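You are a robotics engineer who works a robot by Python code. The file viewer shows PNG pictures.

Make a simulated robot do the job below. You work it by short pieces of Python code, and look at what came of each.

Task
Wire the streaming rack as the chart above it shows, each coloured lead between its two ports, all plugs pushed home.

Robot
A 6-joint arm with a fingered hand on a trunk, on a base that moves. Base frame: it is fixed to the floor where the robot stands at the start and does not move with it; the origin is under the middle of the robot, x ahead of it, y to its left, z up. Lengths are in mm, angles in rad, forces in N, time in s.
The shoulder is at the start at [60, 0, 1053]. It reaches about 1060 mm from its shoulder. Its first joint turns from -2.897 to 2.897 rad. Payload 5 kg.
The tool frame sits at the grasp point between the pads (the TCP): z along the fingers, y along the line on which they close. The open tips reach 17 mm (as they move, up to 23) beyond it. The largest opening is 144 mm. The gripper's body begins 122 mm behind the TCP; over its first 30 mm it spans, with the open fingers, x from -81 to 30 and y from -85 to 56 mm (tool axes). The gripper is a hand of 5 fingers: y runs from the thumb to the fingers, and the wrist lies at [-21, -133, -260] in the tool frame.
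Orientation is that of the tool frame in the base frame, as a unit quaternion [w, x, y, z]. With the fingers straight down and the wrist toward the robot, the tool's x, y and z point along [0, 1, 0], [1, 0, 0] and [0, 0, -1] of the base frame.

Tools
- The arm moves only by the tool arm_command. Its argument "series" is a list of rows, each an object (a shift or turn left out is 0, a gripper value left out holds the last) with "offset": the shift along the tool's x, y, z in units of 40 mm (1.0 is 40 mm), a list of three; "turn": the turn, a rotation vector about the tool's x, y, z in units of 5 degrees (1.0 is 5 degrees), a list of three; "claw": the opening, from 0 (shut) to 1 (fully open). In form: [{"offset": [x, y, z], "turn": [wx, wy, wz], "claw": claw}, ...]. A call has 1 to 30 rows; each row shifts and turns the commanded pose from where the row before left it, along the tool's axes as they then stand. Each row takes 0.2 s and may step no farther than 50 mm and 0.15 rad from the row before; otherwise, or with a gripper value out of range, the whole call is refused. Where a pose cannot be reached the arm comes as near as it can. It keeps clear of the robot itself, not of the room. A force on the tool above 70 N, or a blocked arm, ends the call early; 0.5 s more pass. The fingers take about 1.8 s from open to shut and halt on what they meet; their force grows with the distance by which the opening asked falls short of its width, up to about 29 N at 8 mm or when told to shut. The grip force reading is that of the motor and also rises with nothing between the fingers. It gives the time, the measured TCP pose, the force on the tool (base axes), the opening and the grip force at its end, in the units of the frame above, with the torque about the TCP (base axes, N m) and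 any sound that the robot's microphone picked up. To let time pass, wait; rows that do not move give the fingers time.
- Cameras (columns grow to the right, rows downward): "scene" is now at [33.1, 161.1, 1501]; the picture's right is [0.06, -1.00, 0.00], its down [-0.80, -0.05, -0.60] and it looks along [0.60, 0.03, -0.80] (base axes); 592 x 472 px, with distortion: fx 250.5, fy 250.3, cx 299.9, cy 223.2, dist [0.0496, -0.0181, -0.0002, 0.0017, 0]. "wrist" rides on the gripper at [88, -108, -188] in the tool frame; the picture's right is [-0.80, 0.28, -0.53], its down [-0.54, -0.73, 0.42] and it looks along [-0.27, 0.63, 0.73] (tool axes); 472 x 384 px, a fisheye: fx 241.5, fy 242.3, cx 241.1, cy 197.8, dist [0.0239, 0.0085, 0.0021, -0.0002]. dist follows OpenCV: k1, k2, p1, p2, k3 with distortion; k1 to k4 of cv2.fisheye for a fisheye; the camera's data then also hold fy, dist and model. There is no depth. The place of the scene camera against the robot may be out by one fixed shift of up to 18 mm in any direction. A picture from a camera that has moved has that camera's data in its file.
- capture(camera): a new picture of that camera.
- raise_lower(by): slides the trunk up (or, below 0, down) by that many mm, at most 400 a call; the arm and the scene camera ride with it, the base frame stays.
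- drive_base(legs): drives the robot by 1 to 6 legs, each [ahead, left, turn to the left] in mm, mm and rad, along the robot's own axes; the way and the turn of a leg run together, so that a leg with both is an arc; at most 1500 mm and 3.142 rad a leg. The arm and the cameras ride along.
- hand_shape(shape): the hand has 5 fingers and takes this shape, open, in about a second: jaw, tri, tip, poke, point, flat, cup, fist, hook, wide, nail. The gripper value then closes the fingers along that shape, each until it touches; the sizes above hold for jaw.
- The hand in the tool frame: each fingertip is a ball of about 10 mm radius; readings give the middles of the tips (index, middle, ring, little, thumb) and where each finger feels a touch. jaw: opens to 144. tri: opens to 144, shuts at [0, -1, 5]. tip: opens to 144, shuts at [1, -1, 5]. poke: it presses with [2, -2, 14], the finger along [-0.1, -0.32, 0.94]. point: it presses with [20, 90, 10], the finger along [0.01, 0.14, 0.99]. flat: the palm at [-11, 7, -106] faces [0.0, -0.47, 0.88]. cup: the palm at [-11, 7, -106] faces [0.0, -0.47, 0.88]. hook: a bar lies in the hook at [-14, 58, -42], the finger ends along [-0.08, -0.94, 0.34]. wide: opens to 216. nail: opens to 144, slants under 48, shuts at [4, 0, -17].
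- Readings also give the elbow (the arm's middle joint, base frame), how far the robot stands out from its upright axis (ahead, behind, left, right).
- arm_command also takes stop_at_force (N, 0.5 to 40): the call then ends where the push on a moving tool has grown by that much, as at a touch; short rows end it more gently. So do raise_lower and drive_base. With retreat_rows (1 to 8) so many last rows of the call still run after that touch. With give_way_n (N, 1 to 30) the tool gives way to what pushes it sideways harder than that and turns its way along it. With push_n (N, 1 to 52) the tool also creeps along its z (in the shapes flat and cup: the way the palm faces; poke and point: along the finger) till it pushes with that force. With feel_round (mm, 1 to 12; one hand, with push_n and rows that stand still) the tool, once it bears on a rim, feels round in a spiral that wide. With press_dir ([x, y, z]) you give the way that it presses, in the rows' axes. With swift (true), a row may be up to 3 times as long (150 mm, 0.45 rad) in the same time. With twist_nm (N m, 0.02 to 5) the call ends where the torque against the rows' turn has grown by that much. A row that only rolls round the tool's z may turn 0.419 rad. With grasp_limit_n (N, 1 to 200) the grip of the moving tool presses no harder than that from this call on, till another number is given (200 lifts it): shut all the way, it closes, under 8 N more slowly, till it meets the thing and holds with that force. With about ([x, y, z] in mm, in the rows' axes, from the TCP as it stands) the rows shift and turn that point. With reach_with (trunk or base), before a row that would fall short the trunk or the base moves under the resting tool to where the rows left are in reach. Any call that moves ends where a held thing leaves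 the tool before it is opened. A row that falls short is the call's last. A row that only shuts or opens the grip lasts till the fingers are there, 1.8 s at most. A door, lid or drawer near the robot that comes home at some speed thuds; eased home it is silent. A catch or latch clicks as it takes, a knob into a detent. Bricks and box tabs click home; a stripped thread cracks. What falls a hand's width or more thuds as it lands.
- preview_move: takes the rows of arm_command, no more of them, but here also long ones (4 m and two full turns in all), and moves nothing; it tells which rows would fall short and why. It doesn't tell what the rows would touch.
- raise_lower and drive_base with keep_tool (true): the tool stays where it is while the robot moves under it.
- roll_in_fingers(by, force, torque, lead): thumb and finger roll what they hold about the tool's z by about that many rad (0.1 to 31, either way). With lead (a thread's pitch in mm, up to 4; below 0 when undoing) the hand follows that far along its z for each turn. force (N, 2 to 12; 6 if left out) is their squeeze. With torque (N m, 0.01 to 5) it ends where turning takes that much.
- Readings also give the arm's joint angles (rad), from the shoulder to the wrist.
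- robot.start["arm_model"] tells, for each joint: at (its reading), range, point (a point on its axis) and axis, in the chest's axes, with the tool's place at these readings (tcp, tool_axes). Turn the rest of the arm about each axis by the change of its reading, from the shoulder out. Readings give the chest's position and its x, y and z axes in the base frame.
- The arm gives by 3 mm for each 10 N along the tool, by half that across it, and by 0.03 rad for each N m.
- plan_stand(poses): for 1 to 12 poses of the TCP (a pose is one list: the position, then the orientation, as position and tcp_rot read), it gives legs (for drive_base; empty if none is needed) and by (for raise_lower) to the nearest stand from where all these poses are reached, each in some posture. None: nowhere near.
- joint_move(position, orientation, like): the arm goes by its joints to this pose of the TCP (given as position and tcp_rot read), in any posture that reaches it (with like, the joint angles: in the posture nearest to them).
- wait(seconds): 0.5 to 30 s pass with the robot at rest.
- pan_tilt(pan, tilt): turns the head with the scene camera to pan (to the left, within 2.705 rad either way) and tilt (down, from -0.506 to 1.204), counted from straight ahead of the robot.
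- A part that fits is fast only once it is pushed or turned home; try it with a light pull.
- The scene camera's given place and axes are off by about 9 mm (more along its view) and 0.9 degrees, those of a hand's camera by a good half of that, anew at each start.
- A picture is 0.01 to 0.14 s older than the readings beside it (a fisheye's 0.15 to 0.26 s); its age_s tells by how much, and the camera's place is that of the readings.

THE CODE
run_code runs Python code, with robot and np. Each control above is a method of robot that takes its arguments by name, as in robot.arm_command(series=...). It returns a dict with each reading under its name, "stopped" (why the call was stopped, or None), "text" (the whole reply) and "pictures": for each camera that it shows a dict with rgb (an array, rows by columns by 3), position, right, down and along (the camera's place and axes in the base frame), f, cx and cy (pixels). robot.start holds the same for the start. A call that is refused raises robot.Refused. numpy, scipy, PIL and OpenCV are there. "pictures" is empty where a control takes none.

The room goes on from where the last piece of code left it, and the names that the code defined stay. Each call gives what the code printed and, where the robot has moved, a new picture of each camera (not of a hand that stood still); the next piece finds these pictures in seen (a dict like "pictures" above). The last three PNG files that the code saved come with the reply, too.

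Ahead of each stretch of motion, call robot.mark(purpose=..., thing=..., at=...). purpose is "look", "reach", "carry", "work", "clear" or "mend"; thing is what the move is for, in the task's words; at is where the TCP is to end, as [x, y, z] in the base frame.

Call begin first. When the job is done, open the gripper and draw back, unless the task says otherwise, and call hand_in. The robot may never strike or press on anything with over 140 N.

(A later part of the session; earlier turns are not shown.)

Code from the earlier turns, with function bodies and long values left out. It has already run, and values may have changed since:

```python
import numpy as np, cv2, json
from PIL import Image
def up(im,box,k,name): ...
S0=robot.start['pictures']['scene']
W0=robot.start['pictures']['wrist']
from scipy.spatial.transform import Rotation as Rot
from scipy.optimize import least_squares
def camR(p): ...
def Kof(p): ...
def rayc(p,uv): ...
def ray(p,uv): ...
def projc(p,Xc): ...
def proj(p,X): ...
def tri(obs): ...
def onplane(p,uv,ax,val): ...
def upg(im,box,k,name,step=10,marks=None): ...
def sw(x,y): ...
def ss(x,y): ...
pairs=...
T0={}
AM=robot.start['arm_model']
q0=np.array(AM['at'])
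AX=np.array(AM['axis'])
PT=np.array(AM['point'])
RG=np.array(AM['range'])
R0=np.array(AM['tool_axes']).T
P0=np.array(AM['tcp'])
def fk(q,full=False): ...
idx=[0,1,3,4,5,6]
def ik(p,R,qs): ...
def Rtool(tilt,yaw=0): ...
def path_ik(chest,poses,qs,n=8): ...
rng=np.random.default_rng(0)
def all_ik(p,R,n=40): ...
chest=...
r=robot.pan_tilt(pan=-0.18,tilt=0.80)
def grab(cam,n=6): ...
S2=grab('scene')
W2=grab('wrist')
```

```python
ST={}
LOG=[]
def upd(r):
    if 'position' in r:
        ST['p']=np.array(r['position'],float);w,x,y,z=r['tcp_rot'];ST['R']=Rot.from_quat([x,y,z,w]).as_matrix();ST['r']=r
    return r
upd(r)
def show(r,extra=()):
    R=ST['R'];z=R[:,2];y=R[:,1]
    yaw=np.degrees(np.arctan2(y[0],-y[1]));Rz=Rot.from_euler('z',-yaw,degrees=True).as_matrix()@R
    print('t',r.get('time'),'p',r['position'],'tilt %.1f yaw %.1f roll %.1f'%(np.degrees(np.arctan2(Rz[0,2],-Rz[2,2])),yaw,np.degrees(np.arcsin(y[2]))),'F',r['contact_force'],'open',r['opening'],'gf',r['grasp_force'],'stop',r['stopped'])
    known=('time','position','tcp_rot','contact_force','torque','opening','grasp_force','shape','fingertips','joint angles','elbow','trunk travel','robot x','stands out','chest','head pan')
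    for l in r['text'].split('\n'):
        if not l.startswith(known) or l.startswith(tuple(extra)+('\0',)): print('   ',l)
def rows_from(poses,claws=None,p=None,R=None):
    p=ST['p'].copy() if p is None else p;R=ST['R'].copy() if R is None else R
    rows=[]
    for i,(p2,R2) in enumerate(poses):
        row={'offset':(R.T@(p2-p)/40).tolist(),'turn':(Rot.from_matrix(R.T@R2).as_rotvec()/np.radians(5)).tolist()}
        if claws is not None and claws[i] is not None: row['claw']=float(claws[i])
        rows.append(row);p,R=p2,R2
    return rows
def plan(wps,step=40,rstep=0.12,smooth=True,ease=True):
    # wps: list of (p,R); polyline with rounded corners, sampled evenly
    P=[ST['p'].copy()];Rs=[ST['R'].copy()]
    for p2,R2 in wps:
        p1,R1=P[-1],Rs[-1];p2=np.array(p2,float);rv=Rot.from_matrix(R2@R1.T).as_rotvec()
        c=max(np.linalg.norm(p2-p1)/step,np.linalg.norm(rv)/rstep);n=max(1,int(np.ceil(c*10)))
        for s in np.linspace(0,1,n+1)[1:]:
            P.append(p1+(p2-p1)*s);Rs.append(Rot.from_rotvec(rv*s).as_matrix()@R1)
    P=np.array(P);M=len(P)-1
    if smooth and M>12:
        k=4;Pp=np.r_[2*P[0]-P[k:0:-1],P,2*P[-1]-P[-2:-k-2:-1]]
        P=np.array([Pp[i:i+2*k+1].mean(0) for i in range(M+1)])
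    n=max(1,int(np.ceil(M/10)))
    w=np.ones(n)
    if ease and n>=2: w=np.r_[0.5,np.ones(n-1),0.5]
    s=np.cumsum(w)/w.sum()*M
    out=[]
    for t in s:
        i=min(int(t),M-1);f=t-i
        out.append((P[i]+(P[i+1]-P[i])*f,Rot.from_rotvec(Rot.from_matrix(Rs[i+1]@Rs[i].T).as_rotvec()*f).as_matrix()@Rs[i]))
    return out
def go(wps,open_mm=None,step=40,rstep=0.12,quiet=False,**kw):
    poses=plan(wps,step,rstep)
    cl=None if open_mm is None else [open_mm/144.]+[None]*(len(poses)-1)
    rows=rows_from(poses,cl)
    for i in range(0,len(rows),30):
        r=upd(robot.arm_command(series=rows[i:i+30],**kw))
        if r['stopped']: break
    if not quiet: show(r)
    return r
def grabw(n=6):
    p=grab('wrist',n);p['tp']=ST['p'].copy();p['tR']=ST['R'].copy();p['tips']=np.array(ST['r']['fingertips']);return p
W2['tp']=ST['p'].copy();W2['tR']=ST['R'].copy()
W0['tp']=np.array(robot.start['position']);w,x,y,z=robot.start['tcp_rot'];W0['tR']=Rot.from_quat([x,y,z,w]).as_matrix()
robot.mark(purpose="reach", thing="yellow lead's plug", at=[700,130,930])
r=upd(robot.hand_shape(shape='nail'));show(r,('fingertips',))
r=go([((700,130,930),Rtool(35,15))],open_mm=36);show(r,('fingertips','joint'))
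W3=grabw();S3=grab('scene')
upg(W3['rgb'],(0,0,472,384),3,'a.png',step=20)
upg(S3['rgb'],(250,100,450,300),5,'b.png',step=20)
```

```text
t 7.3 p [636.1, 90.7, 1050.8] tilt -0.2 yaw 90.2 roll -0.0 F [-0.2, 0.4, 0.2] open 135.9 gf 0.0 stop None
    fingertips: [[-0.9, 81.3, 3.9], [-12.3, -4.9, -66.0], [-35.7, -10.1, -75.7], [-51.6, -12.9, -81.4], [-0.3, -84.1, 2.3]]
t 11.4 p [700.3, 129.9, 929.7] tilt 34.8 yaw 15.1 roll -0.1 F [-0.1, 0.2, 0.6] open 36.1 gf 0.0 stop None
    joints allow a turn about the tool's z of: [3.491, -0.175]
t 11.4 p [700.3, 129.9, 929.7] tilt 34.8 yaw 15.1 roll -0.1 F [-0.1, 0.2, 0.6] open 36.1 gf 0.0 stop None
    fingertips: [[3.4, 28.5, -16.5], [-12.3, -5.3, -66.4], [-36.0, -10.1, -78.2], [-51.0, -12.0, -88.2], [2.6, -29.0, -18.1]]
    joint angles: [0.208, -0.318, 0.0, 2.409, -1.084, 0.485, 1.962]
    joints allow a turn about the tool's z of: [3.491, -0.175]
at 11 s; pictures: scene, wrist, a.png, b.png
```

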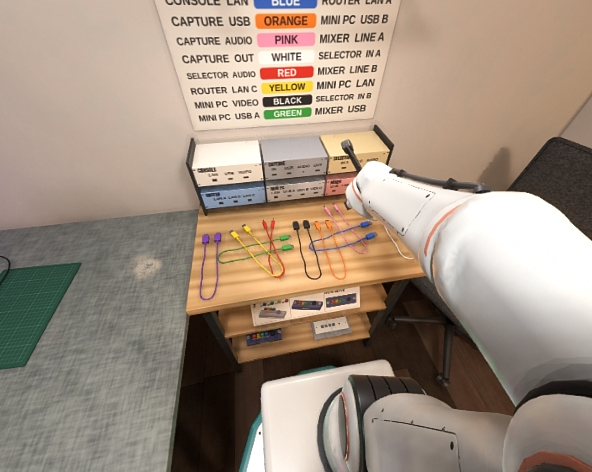

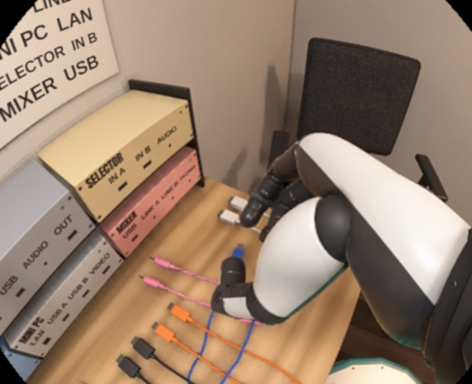

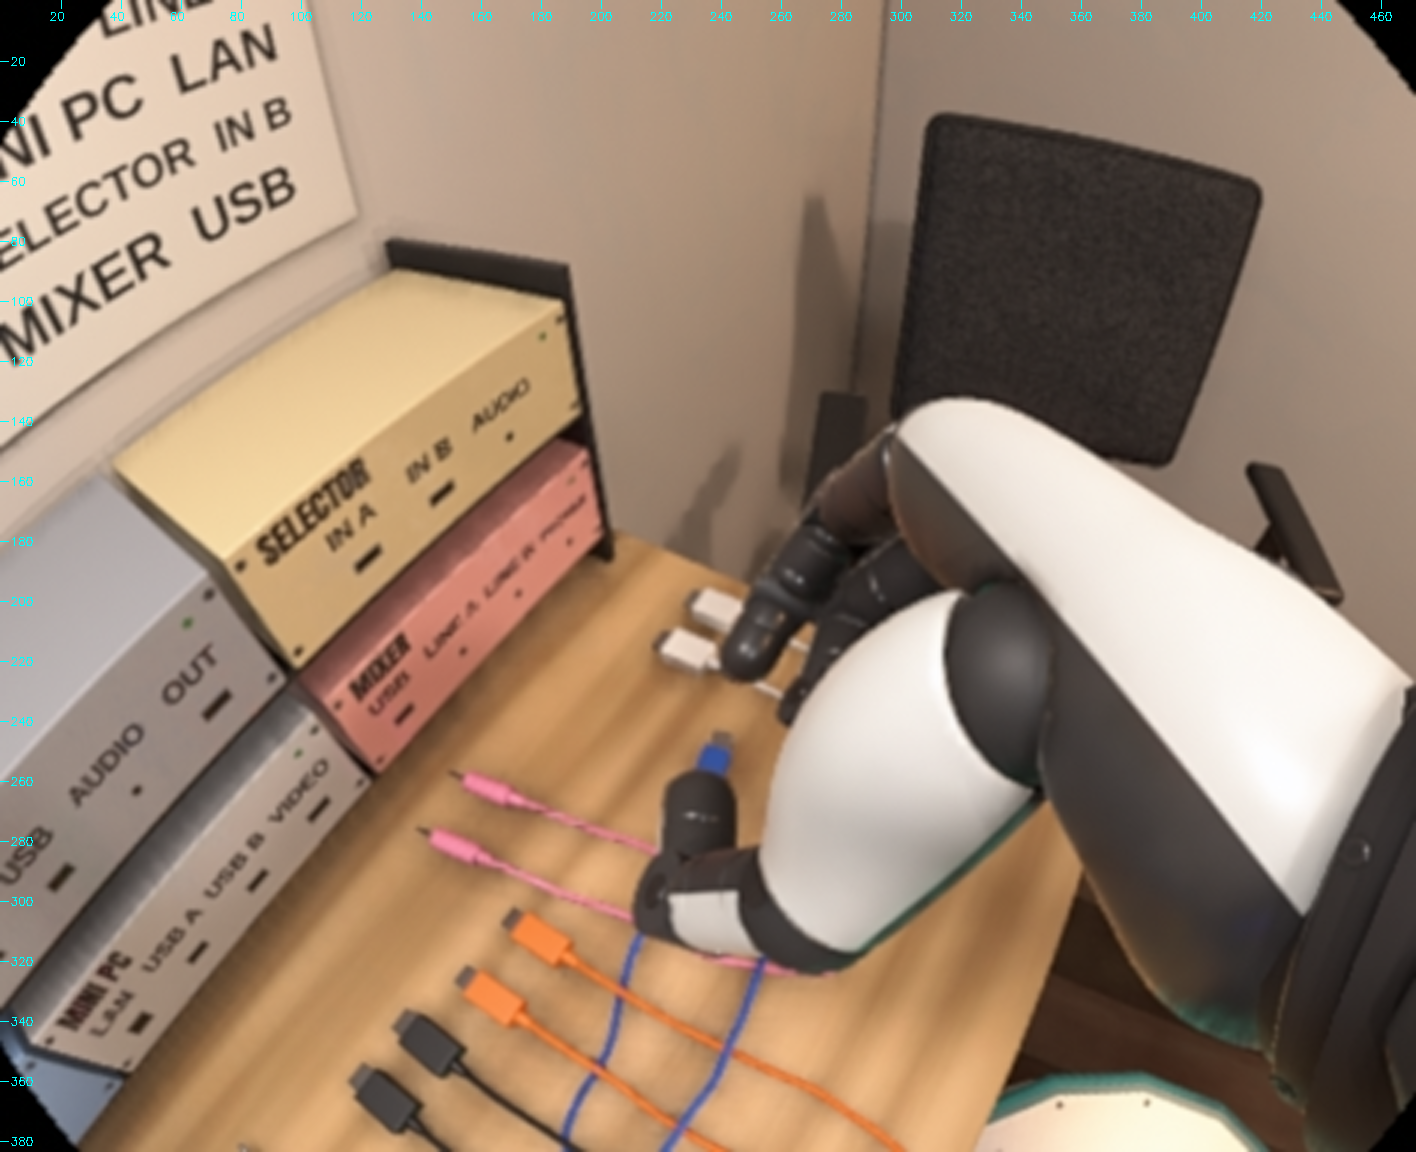

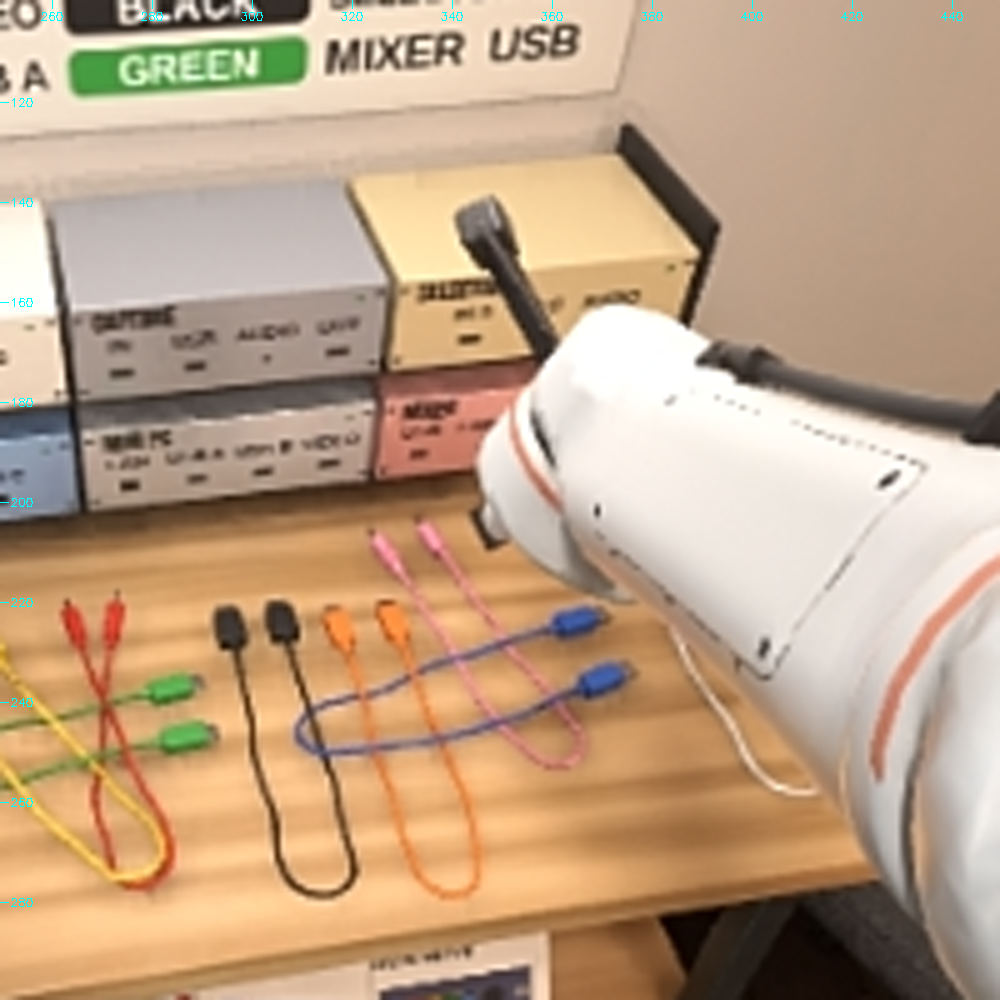

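```python
robot.mark(purpose="reach", thing="yellow lead's plug", at=[745,470,880])
r=go([((735,290,905),Rtool(35,18))])
W4=grabw()
r=go([((745,470,880),Rtool(30,22))])
W5=grabw()
upg(W4['rgb'],(0,0,472,384),3,'a.png',step=20)
upg(W5['rgb'],(0,0,472,384),3,'b.png',step=20)
```

```text
t 13.5 p [736.0, 290.5, 903.7] tilt 35.3 yaw 17.8 roll 0.1 F [-0.1, 0.2, -0.1] open 36.1 gf 0.0 stop None
    joints allow a turn about the tool's z of: [3.142, -0.698]
t 15.3 p [744.2, 469.4, 881.8] tilt 30.0 yaw 22.2 roll -0.1 F [0.6, -0.2, -0.2] open 36.5 gf 0.1 stop None
    joints allow a turn about the tool's z of: [2.269, -1.222]
at 15 s; pictures: scene, wrist, a.png, b.png
```

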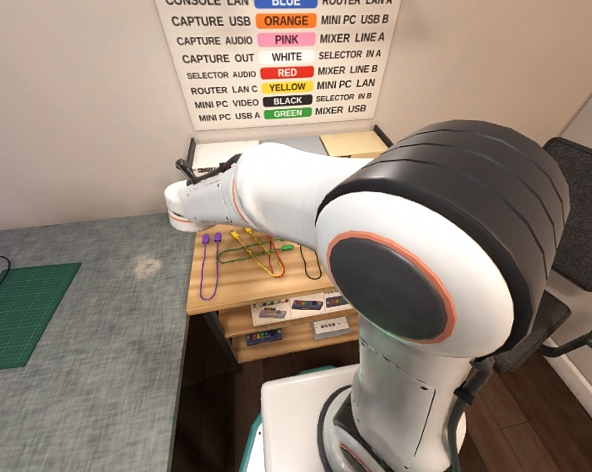

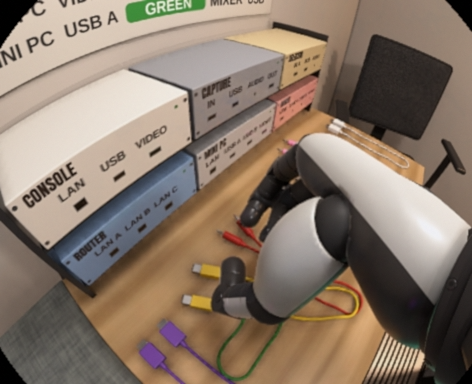

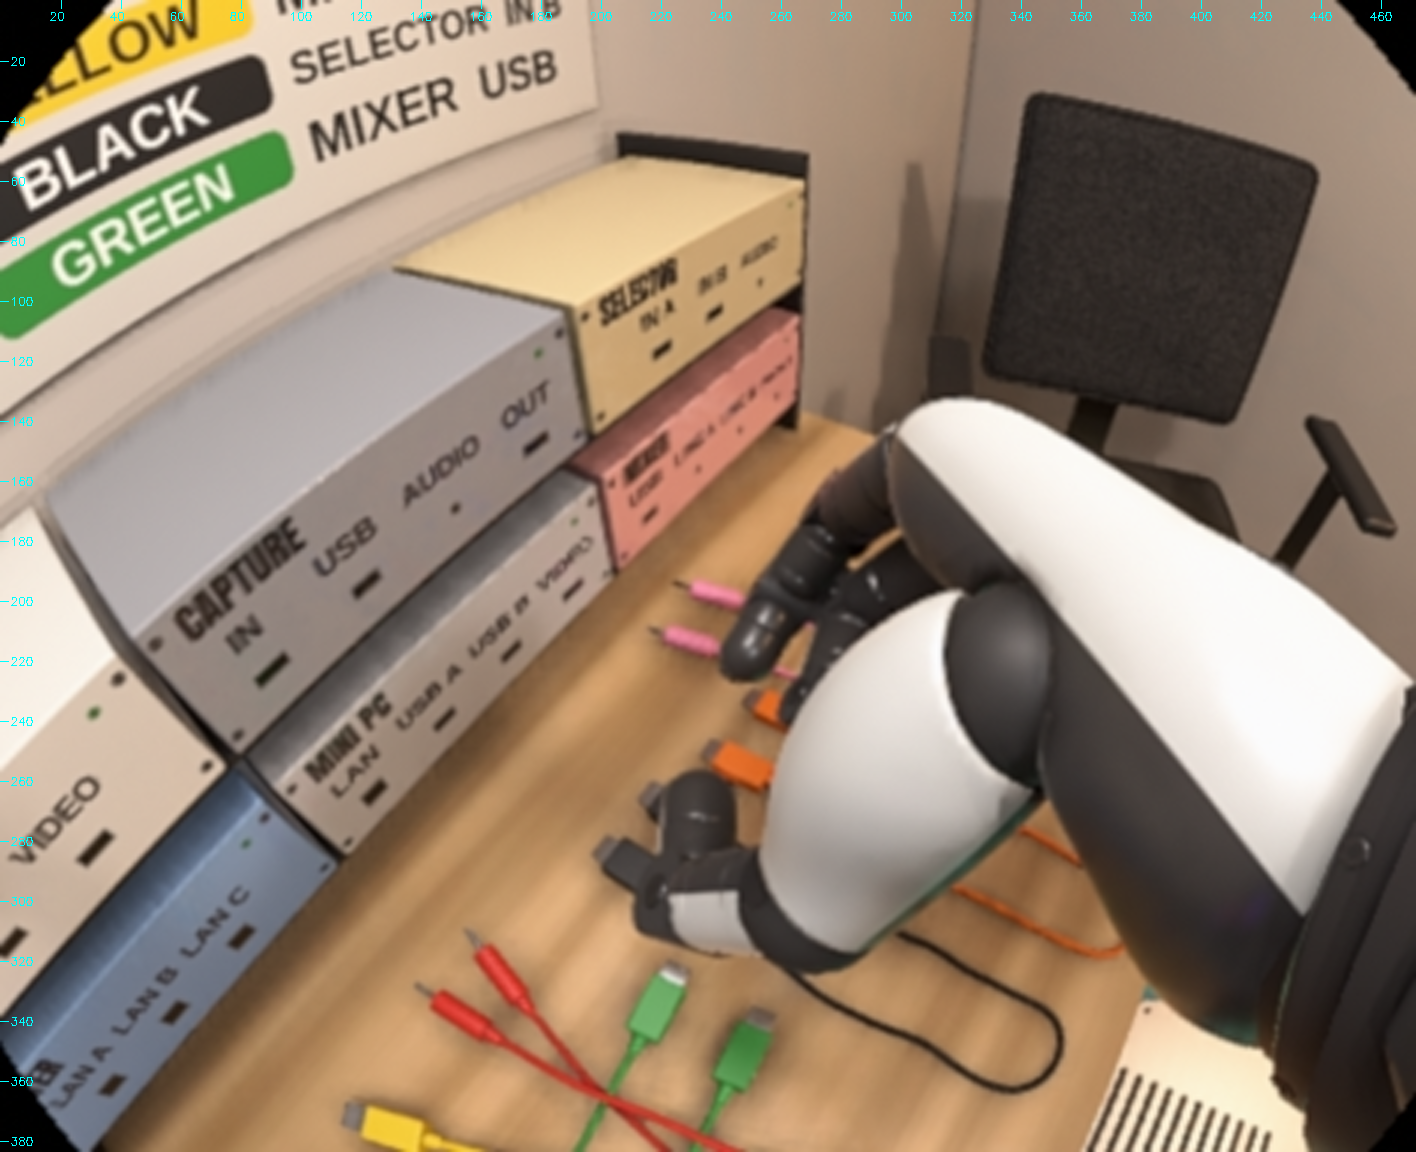

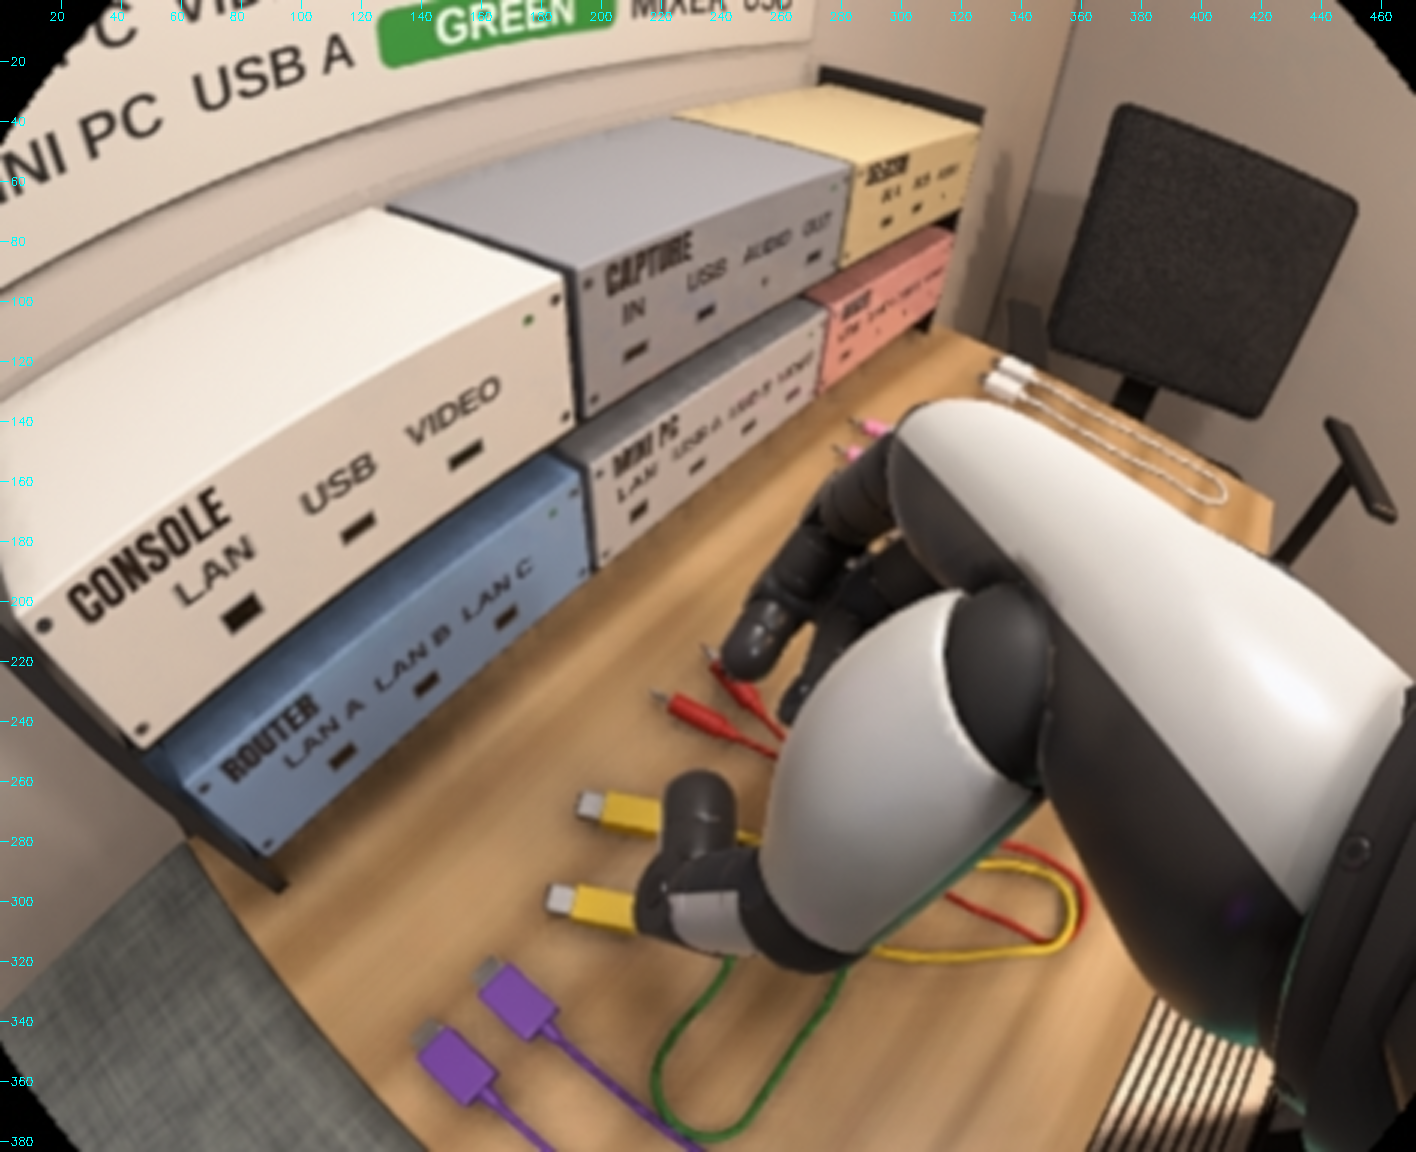

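```python
def s3(x,y): return np.array([x/3-.5+0,y/3-.5])
man={
'W3':{'sel A':(368,558),'sel B':(441,493),'sel AUD':(510,437),'cap OUT':(216,705),'cap AUD':(137,791),'cap USB':(61,878),'mx USB':(404,714),'mx A':(463,651),'mx B':(518,593),'mx PH':(570,541),'pc VID':(318,808),'pc UB':(257,881),'pc UA':(197,953),'pc LAN':(140,1023),
 's sel TL':(240,567),'s sel BL':(298,652),'s sel TR':(560,319),'s sel BR':(575,406),'s cap TR':(208,595),'s cap BR':(273,678),'led cap':(187,622),'led sel':(542,336),'s mx TL':(338,705)},
'W4':{'sel A':(662,350),'sel B':(714,313),'sel AUD':(760,283),'cap OUT':(536,443),'cap AUD':(455,509),'cap USB':(366,584),'cap IN':(272,670),'con VID':(95,848),'mx USB':(650,514),'mx A':(698,469),'mx B':(740,430),'mx PH':(777,396),'pc VID':(572,590),'pc UB':(511,652),'pc UA':(444,720),'pc LAN':(374,793),'rt C':(241,937),'rt B':(174,1012),'rt A':(111,1087),
 's sel TL':(585,316),'s sel BL':(601,416),'s cap TR':(559,333),'s cap BR':(579,435),'led cap':(538,353),'s cap TL':(155,644),'s cap BL':(238,735),'s con TR':(118,679),'s con BR':(206,766),'led con':(94,713),'s rt TR':(264,818),'s pc TL':(291,790),'s mx TL':(611,483)},
'W5':{'sel A':(886,221),'sel B':(917,208),'cap OUT':(813,257),'cap AUD':(765,282),'cap USB':(706,313),'cap IN':(635,352),'con VID':(465,455),'con USB':(358,528),'con LAN':(242,613),'mx USB':(845,355),'pc VID':(793,394),'pc UB':(748,427),'pc UA':(697,466),'pc LAN':(638,511),'rt C':(506,618),'rt B':(426,684),'rt A':(342,757),
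 's cap TL':(588,284),'s cap BL':(594,400),'s con TR':(555,299),'s con BR':(566,416),'led con':(528,320),'s rt TR':(574,493),'s pc TL':(599,473),'s con TL':(44,625),'s con BL':(141,729)}}
def lum(p):
    im=p.get('rgbf',p['rgb']).astype(np.float32); return im.mean(2)
def blob(p,uv,rad):
    g=lum(p);k=4
    uv=np.array(uv,float)
    for it in range(3):
        n=int(rad*2+4)*k
        xs=uv[0]+(np.arange(n)-(n-1)/2)/k;ys=uv[1]+(np.arange(n)-(n-1)/2)/k
        X,Y=np.meshgrid(xs,ys);c=cv2.remap(g,X.astype(np.float32),Y.astype(np.float32),cv2.INTER_CUBIC)
        bg=np.percentile(c,70);rr=np.hypot(X-uv[0],Y-uv[1]);mn=c[rr<1.5].min()
        d=(bg-c)/(bg-mn+1e-6);m=(d>0.4).astype(np.uint8)
        nl,lab=cv2.connectedComponents(m)
        i=np.unravel_index(np.argmin(np.where(rr<1.5,c,1e9)),c.shape);mm=lab==lab[i]
        w=np.minimum(d-0.4,0.4)*mm
        new=np.array([(X*w).sum(),(Y*w).sum()])/w.sum()
        uv=new
    return uv
PICS={'W0':W0,'W2':W2,'W3':W3,'W4':W4,'W5':W5}
OBS=[]
for n,d in man.items():
    for k,v in d.items():
        u0=s3(*v);u=blob(PICS[n],u0,3 if (k[0:2] in('s ','le') or k in('cap AUD','sel AUD','mx A','mx B','mx PH')) else 7)
        if np.linalg.norm(u-u0)>0.9: print('far',n,k,(u-u0).round(1));u=u0
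        OBS.append((n,k,u))
PORTS=list(pairs)[:21]
for k in PORTS:
    u0=np.array(sw(*pairs[k][0]));u=blob(W0,u0,3);OBS.append(('W0',k,u if np.linalg.norm(u-u0)<.8 else u0))
for n,p in PICS.items():
    print(n,(p['tR'].T@(p['position']-p['tp'])).round(1),Rot.from_matrix(p['tR'].T@camR(p)).as_rotvec().round(4))
for k in PORTS:
    o=[(PICS[n],u) for n,kk,u in OBS if kk==k]
    if len(o)>1: X,e=tri(o);print(k,X.round(1),e);T0[k]=X
upg(W2['rgb'],(0,0,270,230),5,'a.png',marks=[proj(W2,T0[k]) for k in PORTS])
```

```text
far W3 s sel TR [ 3.5 -0.3]
far W3 s sel BR [2.9 1.5]
far W4 s cap TR [3.6 0.2]
far W4 s cap BR [4.1 1.2]
far W4 s mx TL [-6.  -0.8]
far W5 s rt TR [ 3.8 -0.4]
far W5 s pc TL [-6.2 -0.5]
W0 [  87.4 -108.7 -187.7] [-0.6136  0.8017  2.4818]
W2 [  88.1 -106.8 -187.2] [-0.6099  0.7988  2.4831]
W3 [  88.8 -107.6 -187.1] [-0.6121  0.8003  2.4825]
W4 [  88.8 -106.8 -187.6] [-0.6107  0.8013  2.4848]
W5 [  88.7 -107.3 -186.6] [-0.6129  0.8034  2.4819]
con LAN [869.6 556.3 924.4] [[1.6, 2.4], [0.5, -0.7]]
con USB [871.1 508.8 923.9] [[1.3, 2.2], [0.5, -0.7]]
con VID [873.4 460.6 924.6] [[0.8, 3.1], [1.1, 0.5], [1.1, -0.9]]
cap IN [875.  370.2 924.7] [[0.5, 3.0], [1.2, 0.4], [1.0, -1.0]]
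cap USB [876.8 322.  924.8] [[0.6, 2.1], [0.3, 2.0], [0.9, -0.1], [1.4, -1.0]]
cap AUD [877.6 274.2 924.9] [[0.5, 2.0], [0.1, 1.9], [1.0, -0.2], [1.4, -1.0]]
cap OUT [878.4 226.6 924.9] [[0.4, 2.0], [0.1, 1.7], [1.0, -0.1], [1.4, -1.0]]
sel A [880.1 136.  924.9] [[0.3, 1.7], [-0.1, 1.5], [1.0, -0.2], [1.3, -1.1]]
sel B [881.   88.4 924.9] [[0.3, 1.6], [-0.2, 1.4], [1.0, -0.2], [1.3, -1.1]]
sel AUD [880.   41.  926.4] [[0.7, 1.2], [0.7, 0.9], [0.9, -1.2]]
rt A [873.  556.6 828.6] [[1.2, 2.1], [0.5, 0.8], [1.0, -0.8]]
rt B [873.4 508.6 829.1] [[1.0, 2.2], [0.6, 0.7], [1.1, -0.8]]
rt C [874.3 460.7 829.3] [[0.9, 2.3], [0.7, 0.6], [1.1, -0.8]]
pc LAN [876.5 369.9 829.7] [[0.8, 1.3], [0.3, 1.8], [0.6, 0.1], [1.3, -0.9]]
pc UA [877.3 321.9 829.7] [[0.8, 1.3], [0.2, 1.7], [0.6, 0.0], [1.3, -1.0]]
pc UB [878.3 274.  829.6] [[0.6, 1.3], [0.2, 1.6], [0.6, 0.1], [1.3, -1.0]]
pc VID [879.2 226.5 829.6] [[0.5, 1.5], [0.2, 1.5], [0.7, -0.1], [1.3, -0.9]]
mx USB [880.3 159.3 829.9] [[0.5, 1.3], [0.1, 1.4], [0.7, 0.0], [1.3, -1.0]]
mx A [878.9 112.  832.1] [[0.8, 1.2], [0.7, 1.0], [1.1, -1.2]]
mx B [880.4  64.  831.3] [[0.7, 1.1], [0.7, 0.9], [1.0, -1.2]]
mx PH [881.   17.  831.7] [[0.6, 1.1], [0.7, 0.9], [1.0, -1.2]]
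at 15 s; pictures: a.png
```

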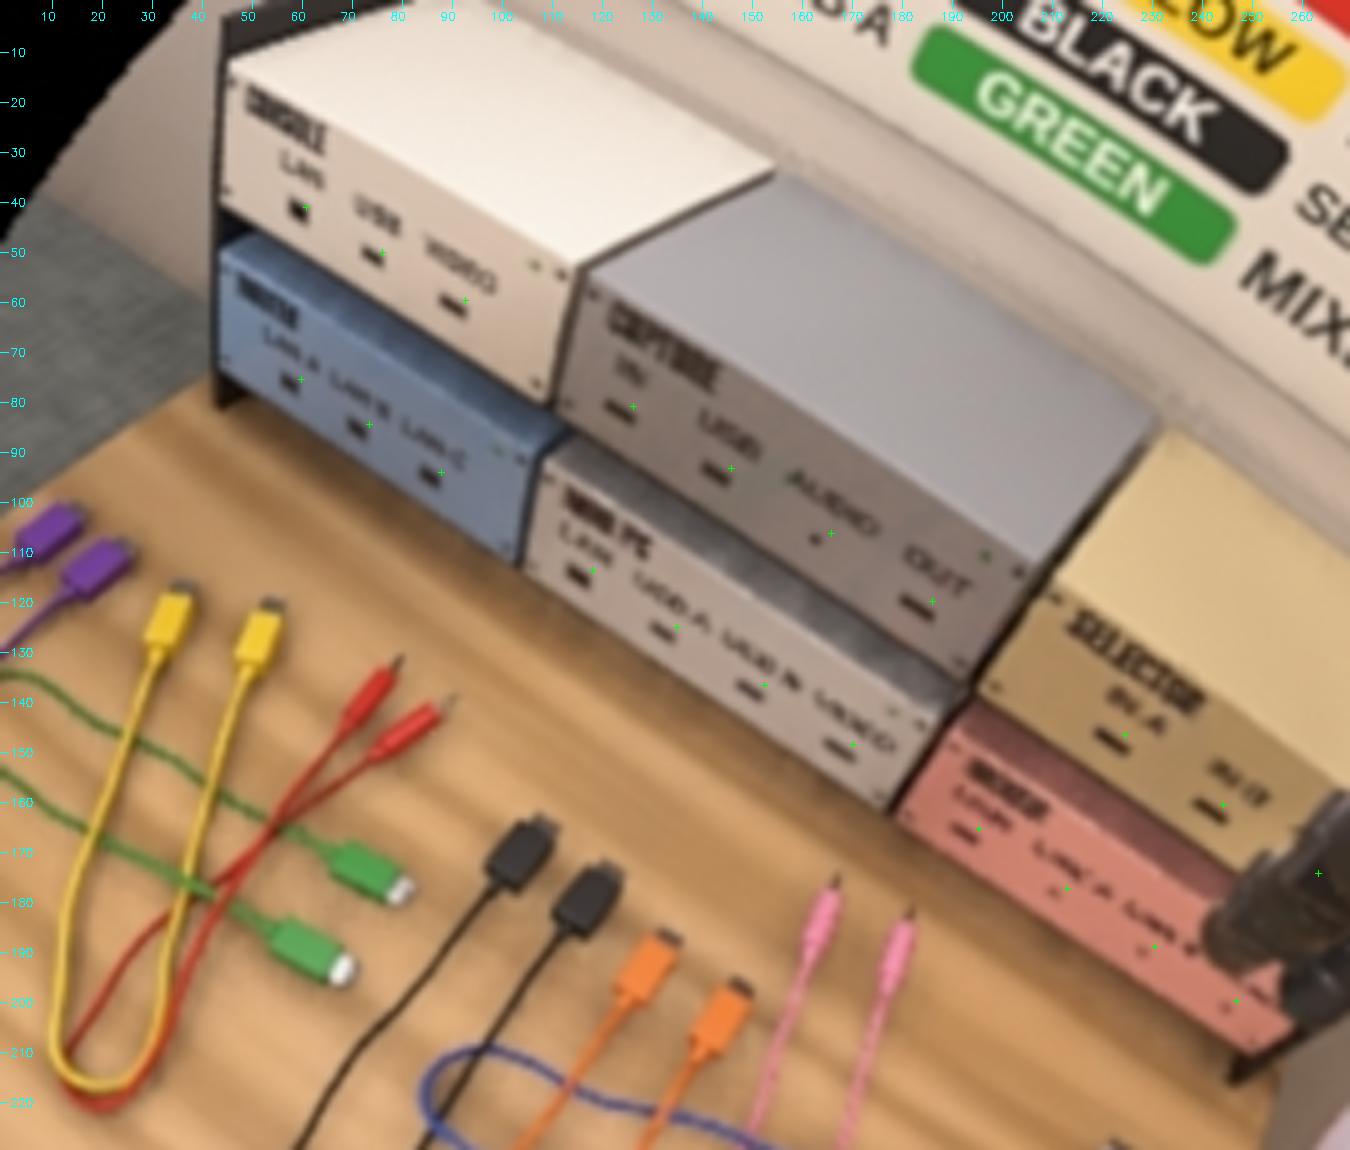

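```python
for k in PORTS[:19]:
    if k=='sel AUD': continue
    u0=proj(W2,T0[k])+np.array([-2.7,1.0]);u=blob(W2,u0,4);OBS.append(('W2',k,u))
    if np.linalg.norm(u-u0)>1.2: print(k,u-u0)
OBS=[o for o in OBS if not (o[1] in('s sel TR','s sel BR','s cap TR','s cap BR','s mx TL','s rt TR','s pc TL'))]
names=[k for k in dict.fromkeys(o[1] for o in OBS) if sum(o[1]==k for o in OBS)>1]
X0=np.array([tri([(PICS[n],u) for n,kk,u in OBS if kk==k])[0] for k in names])
def corr(p,he):
    q=dict(p);R=camR(p);R2=R@Rot.from_rotvec(he[3:6]).as_matrix()
    q['position']=p['position']+R@he[:3];q['right'],q['down'],q['along']=R2.T;return q
def ba(sp=0.4,sr=0.001,verbose=True):
    pn=list(PICS)
    def f(x):
        he=x[:6];dp=x[6:6+6*len(pn)].reshape(-1,6);X=x[6+6*len(pn):].reshape(-1,3)
        res=[]
        for i,n in enumerate(pn):
            c=corr(PICS[n],he+dp[i]);o=[(names.index(k),u) for nn,k,u in OBS if nn==n and k in names]
            res.append(((proj(c,X[[a for a,_ in o]])-np.array([u for _,u in o]))/0.15).ravel())
        res+= [he[:3]/4,he[3:]/0.008,(dp[:,:3]/sp).ravel(),(dp[:,3:]/sr).ravel()]
        return np.concatenate(res)
    s=least_squares(f,np.r_[np.zeros(6+6*len(pn)),X0.ravel()],x_scale='jac',loss='soft_l1')
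    x=s.x;C=np.linalg.inv(s.jac.T@s.jac);sd=np.sqrt(np.diag(C))
    print('he',x[:6].round(4),sd[:6].round(4),'cost',s.cost,len(s.fun),'rms px',np.sqrt(np.mean(s.fun[:-6-6*len(pn)]**2))*.15)
    print(x[6:6+6*len(pn)].reshape(-1,6).round(4))
    X=x[6+6*len(pn):].reshape(-1,3)
    if verbose:
        for k,a,b in zip(names,X,sd[6+6*len(pn):].reshape(-1,3)): print(k,a.round(1),b.round(1))
    return x[:6],dict(zip(names,X))
np.set_printoptions(suppress=True,linewidth=150)
HE,PP=ba(0.01,0.00005,False)
HE,PP=ba()
```

```text
he [ 5.7608  5.6048  4.7125  0.0036 -0.0015 -0.0033] [0.4542 0.6497 1.9874 0.0005 0.0006 0.0003] cost 104.36619883199486 246 rms px 0.12598215721454564
[[-0.0016  0.0002 -0.0007  0.     -0.     -0.    ]
 [ 0.0015 -0.0002  0.0008 -0.      0.      0.    ]
 [ 0.001  -0.0055  0.0013  0.0001  0.      0.    ]
 [-0.0027  0.0094 -0.0005 -0.0025 -0.     -0.    ]
 [ 0.0019 -0.0021 -0.0009  0.      0.      0.    ]]
he [ 5.7752  3.25    0.3802  0.0021 -0.0002 -0.0025] [0.9802 1.2932 3.7933 0.0013 0.0014 0.0018] cost 12.386327580766107 246 rms px 0.039859179049408174
[[-0.1464 -0.0707 -0.0355  0.0003 -0.0007  0.0001]
 [ 0.2167  0.0144 -0.1459 -0.0001  0.0007  0.0001]
 [ 0.1107 -0.0362  0.0917  0.0003 -0.0002 -0.    ]
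 [-0.2025  0.1342  0.2156 -0.0018 -0.0006 -0.0019]
 [ 0.0544 -0.0108 -0.1066  0.0005  0.0009  0.0008]]
sel A [876.7 132.9 923.1] [1.6 1.2 3.7]
sel B [877.8  85.  923.1] [1.6 1.2 3.7]
sel AUD [878.6  37.  923.4] [1.6 1.2 3.7]
cap OUT [874.8 223.9 922.9] [1.6 1.2 3.7]
cap AUD [873.7 271.8 922.9] [1.6 1.2 3.7]
cap USB [872.7 319.7 922.8] [1.6 1.2 3.7]
mx USB [876.3 156.7 828.2] [1.6 1.2 3.7]
mx A [876.7 109.  829. ] [1.6 1.2 3.7]
mx B [878.5  60.6 828.1] [1.6 1.2 3.7]
mx PH [879.3  13.2 828.6] [1.6 1.3 3.7]
pc VID [875.1 223.8 827.8] [1.6 1.2 3.7]
pc UB [873.8 271.6 828. ] [1.6 1.2 3.7]
pc UA [872.7 319.5 828.1] [1.6 1.2 3.7]
pc LAN [871.7 367.5 828.1] [1.6 1.2 3.7]
s sel TL [875.9 182.4 964.7] [1.6 1.2 3.7]
s sel BL [875.8 182.4 911.7] [1.6 1.2 3.7]
led cap [875.4 211.9 961.7] [1.6 1.2 3.7]
cap IN [871.6 367.6 922.8] [1.6 1.2 3.7]
con VID [869.7 458.4 922.6] [1.7 1.3 3.7]
rt C [869.8 458.2 827.9] [1.7 1.3 3.8]
rt B [868.7 506.1 827.8] [1.8 1.3 3.8]
rt A [867.8 553.9 827.6] [1.8 1.3 3.8]
s cap TL [871.2 393.  964.3] [1.6 1.2 3.7]
s cap BL [871.4 392.8 911.2] [1.6 1.2 3.7]
s con TR [870.8 409.2 964.3] [1.6 1.2 3.7]
s con BR [870.9 409.1 911.4] [1.6 1.2 3.7]
led con [870.5 422.4 961.6] [1.6 1.2 3.7]
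con USB [868.5 506.1 922.6] [1.7 1.3 3.7]
con LAN [867.5 554.  922.6] [1.8 1.3 3.7]
at 15 s; pictures: none, as the robot has not moved
```

```python
def crop(p,c,h,k,name=None,polys=(),pts=(),gamma=1.0):
    im=p.get('rgbf',p['rgb']).astype(np.float32)
    if np.isscalar(h): h=(h,h)
    x0,y0=c[0]-h[0],c[1]-h[1];nx,ny=int(2*h[0]*k),int(2*h[1]*k)
    X,Y=np.meshgrid(x0+np.arange(nx)/k,y0+np.arange(ny)/k)
    o=cv2.remap(im,X.astype(np.float32),Y.astype(np.float32),cv2.INTER_CUBIC)
    o=(255*(np.clip(o,0,255)/255)**gamma).astype(np.uint8).copy()
    for pl,col in polys:
        q=((np.array(pl)-[x0,y0])*k*16).astype(np.int32);cv2.polylines(o,[q],False,col,1,cv2.LINE_AA,4)
    for u in pts:
        q=((np.array(u)-[x0,y0])*k).round().astype(int);cv2.drawMarker(o,(int(q[0]),int(q[1])),(0,255,0),cv2.MARKER_CROSS,7,1)
    if name: Image.fromarray(o).save(name)
    return o
def circ(c,X,rad):
    d=X-c['position'];d/=np.linalg.norm(d);a=np.cross(d,[0,0,1.]);a/=np.linalg.norm(a);b=np.cross(d,a)
    t=np.linspace(0,2*np.pi,40);return proj(c,X+rad*(np.outer(np.cos(t),a)+np.outer(np.sin(t),b)))
outs=[]
for W in (W5,W3):
    c=corr(W,HE);pl=[]
    for i in (0,4):
        X=W['tp']+W['tR']@W['tips'][i]
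        pl+=[(circ(c,X,10),(0,255,0)),(circ(W,X,10),(255,0,0))]
    outs.append(crop(W,(245,245),(35,50),10,polys=pl,gamma=.6))
Image.fromarray(np.hstack(outs)).save('a.png')
c=corr(W2,HE);pl=[]
for t in [[9.2, 81.6, 5.5],[-0.3, -84.1, 2.3],[-16.1, 82.7, 6.2]]:
    X=W2['tp']+W2['tR']@np.array(t);pl+=[(circ(c,X,10),(0,255,0)),(circ(W2,X,10),(255,0,0))]
crop(W2,(235,260),(60,95),6,'b.png',polys=pl,gamma=.6);
print(W5['tips'],W3['tips'])
```

```text
[[  3.4  28.5 -16.5]
 [-12.3  -5.3 -66.4]
 [-36.  -10.1 -78.2]
 [-51.  -12.  -88.2]
 [  2.6 -29.  -18.1]] [[  3.4  28.5 -16.5]
 [-12.3  -5.3 -66.4]
 [-36.  -10.1 -78.2]
 [-51.  -12.  -88.2]
 [  2.6 -29.  -18.1]]
at 15 s; pictures: a.png, b.png
```

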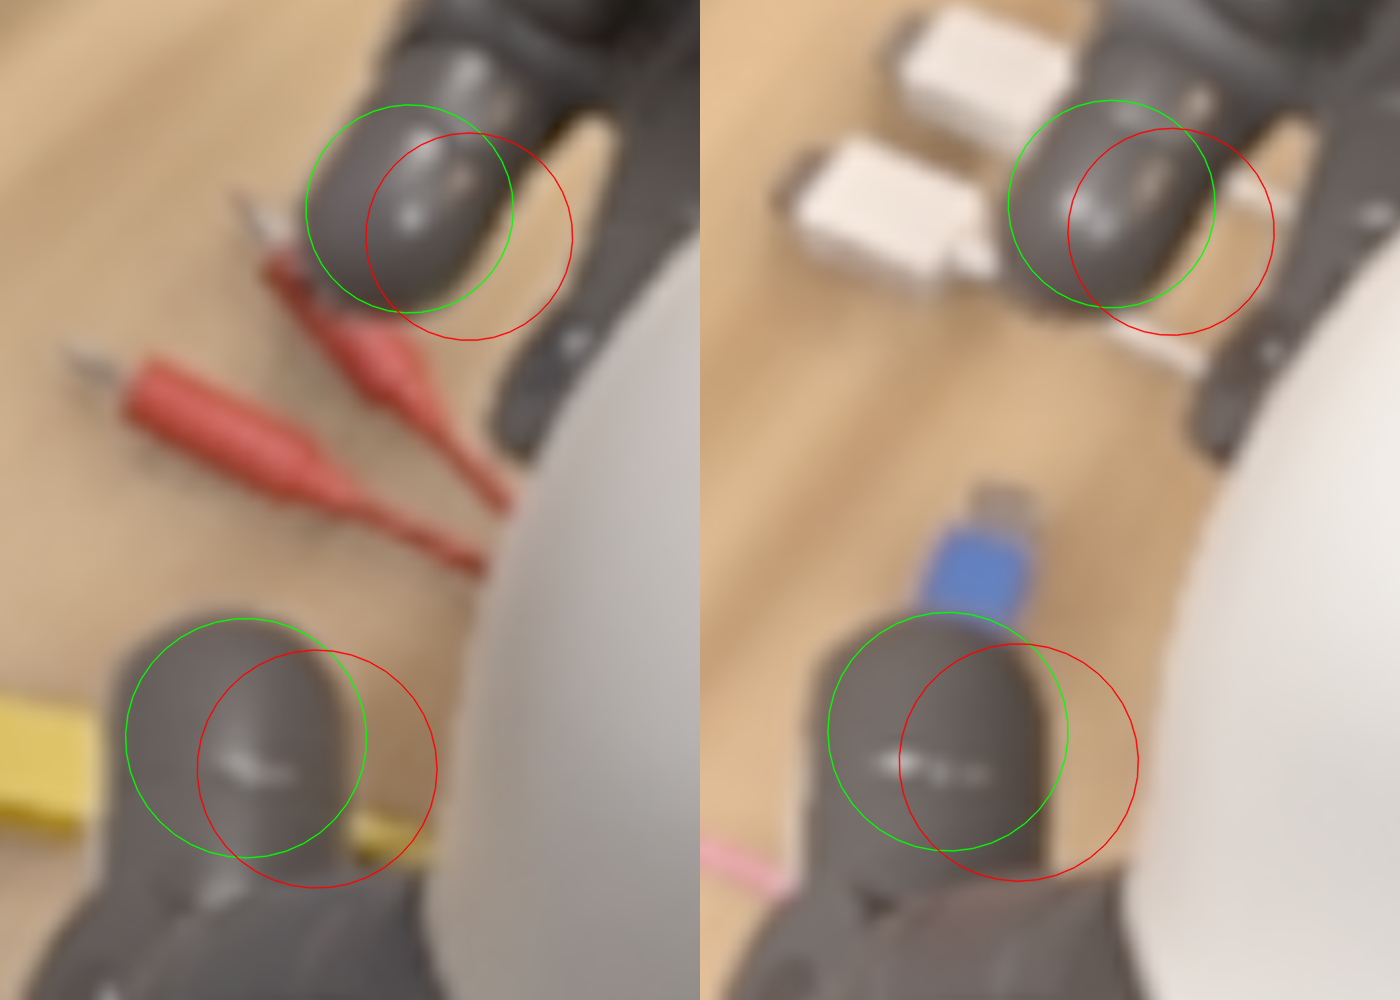

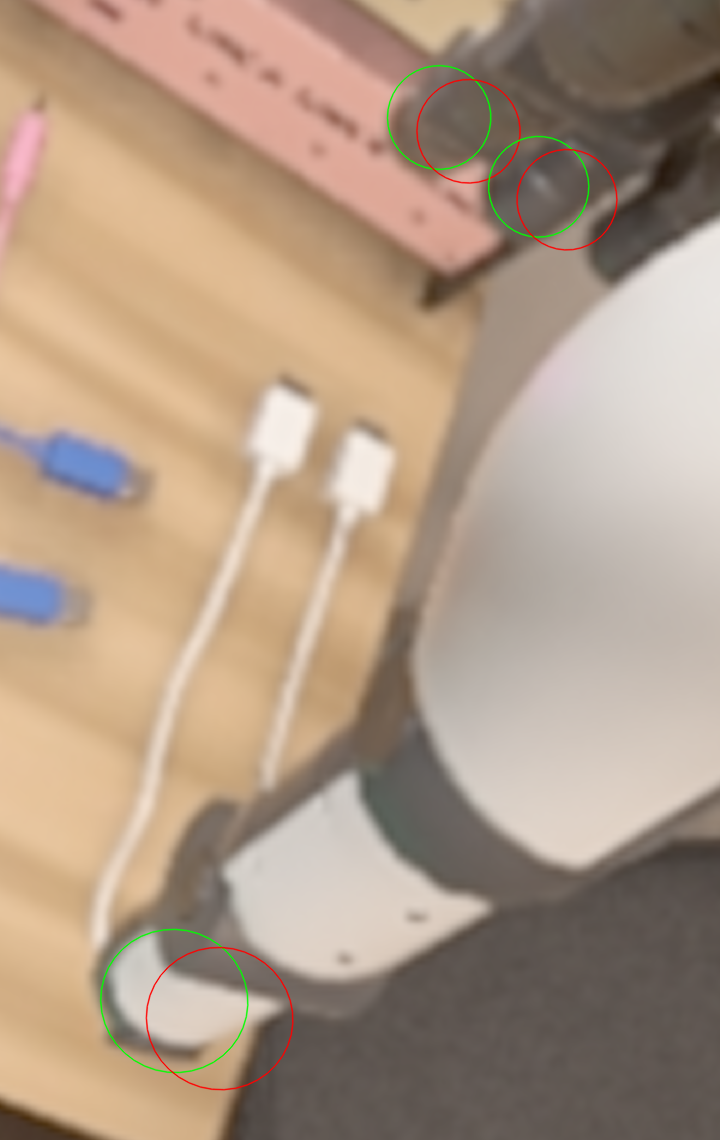

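```python
CT=np.mean([p['tR'].T@(p['position']-p['tp']) for p in PICS.values()],0);CR=Rot.from_matrix([p['tR'].T@camR(p) for p in PICS.values()]).mean().as_matrix()
print(CT)
CT=np.array([88.2,-107.6,-187.5])
CAMT=dict(W5);CAMT.pop('rgb');CAMT.pop('rgbf');CAMT['position']=CT;CAMT['right'],CAMT['down'],CAMT['along']=CR.T
TIPOBS=[(np.array([3.4,28.5,-16.5]),np.array([249.8,216.3])),(np.array([2.6,-29,-18.1]),np.array([232.9,268.0]))]
def ba(sp=0.4,sr=0.0012,verbose=True,extra=None):
    global names
    pn=list(PICS)
    names=[k for k in dict.fromkeys(o[1] for o in OBS) if sum(o[1]==k for o in OBS)>1]
    X0=np.array([PP[k] for k in names])
    oo={n:[(names.index(k),u) for nn,k,u in OBS if nn==n and k in names] for n in pn}
    def f(x):
        he=x[:6];dp=x[6:6+6*len(pn)].reshape(-1,6);X=x[6+6*len(pn):].reshape(-1,3)
        res=[]
        for i,n in enumerate(pn):
            c=corr(PICS[n],he+dp[i]);o=oo[n]
            res.append(((proj(c,X[[a for a,_ in o]])-np.array([u for _,u in o]))/0.12).ravel())
        c=corr(CAMT,he)
        res+=[(proj(c,a)-b)/0.7 for a,b in TIPOBS]
        if extra is not None: res.append(extra(he,dict(zip(names,X))))
        res+= [he[:3]/4,he[3:]/0.008,(dp[:,:3]/sp).ravel(),(dp[:,3:]/sr).ravel()]
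        return np.concatenate(res)
    s=least_squares(f,np.r_[HE,np.zeros(6*len(pn)),X0.ravel()],x_scale='jac',loss='soft_l1')
    x=s.x;C=np.linalg.inv(s.jac.T@s.jac);sd=np.sqrt(np.diag(C))
    print('he',x[:6].round(4),sd[:6].round(4),'cost',s.cost,len(s.fun))
    dp=x[6:6+6*len(pn)].reshape(-1,6)
    X=x[6+6*len(pn):].reshape(-1,3)
    if verbose:
        for k,a,b in zip(names,X,sd[6+6*len(pn):].reshape(-1,3)):
            if k in PORTS: print(k,a.round(1),b.round(1))
    return x[:6],dict(zip(names,X)),{n:corr(PICS[n],x[:6]+dp[i]) for i,n in enumerate(pn)}
HE,PP,CC=ba()
a=[crop(W5,(203,285),(30,30),8),crop(W5,(163,343),(30,30),8),crop(W4,(235,340),(30,30),8)]
b=[crop(W4,(135,370),(30,30),8),crop(W3,(168,325),(30,30),8),crop(W3,(138,358),(30,30),8)]
c=[crop(W5,(100,190),(30,30),8),crop(W4,(105,208),(30,30),8),crop(W4,(155,328),(30,30),8)]
Image.fromarray(np.vstack([np.hstack(a),np.hstack(b),np.hstack(c)])).save('a.png')
```

```text
[  88.34334193 -107.44959214 -187.25546152]
he [ 6.427   2.341  -1.9602  0.0019 -0.0003 -0.0029] [0.5246 0.7824 2.6863 0.0013 0.0013 0.0017] cost 15.257468712244352 250
sel A [875.6 133.5 925.5] [1.1 1.  2.4]
sel B [876.7  85.7 925.6] [1.1 1.  2.4]
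sel AUD [877.6  37.7 925.9] [1.1 1.  2.4]
cap OUT [873.7 224.5 925.4] [1.  1.  2.5]
cap AUD [872.6 272.3 925.4] [1.  1.  2.5]
cap USB [871.6 320.2 925.3] [1.  1.  2.5]
mx USB [875.2 157.2 830.8] [1.1 1.  2.5]
mx A [875.7 109.6 831.5] [1.1 1.  2.5]
mx B [877.5  61.2 830.6] [1.1 1.  2.5]
mx PH [878.2  13.9 831.1] [1.2 1.  2.5]
pc VID [874.  224.3 830.3] [1.  1.  2.5]
pc UB [872.6 272.1 830.6] [1.  1.  2.5]
pc UA [871.5 320.  830.6] [1.  1.1 2.5]
pc LAN [870.4 367.9 830.6] [1.  1.1 2.5]
cap IN [870.5 368.1 925.3] [1.  1.1 2.5]
con VID [868.5 458.8 925. ] [1.1 1.1 2.5]
rt C [868.6 458.6 830.4] [1.1 1.1 2.5]
rt B [867.4 506.4 830.4] [1.2 1.1 2.6]
rt A [866.5 554.2 830.1] [1.2 1.2 2.6]
con USB [867.3 506.4 925.1] [1.1 1.1 2.6]
con LAN [866.3 554.3 925. ] [1.2 1.1 2.6]
at 15 s; pictures: a.png
```

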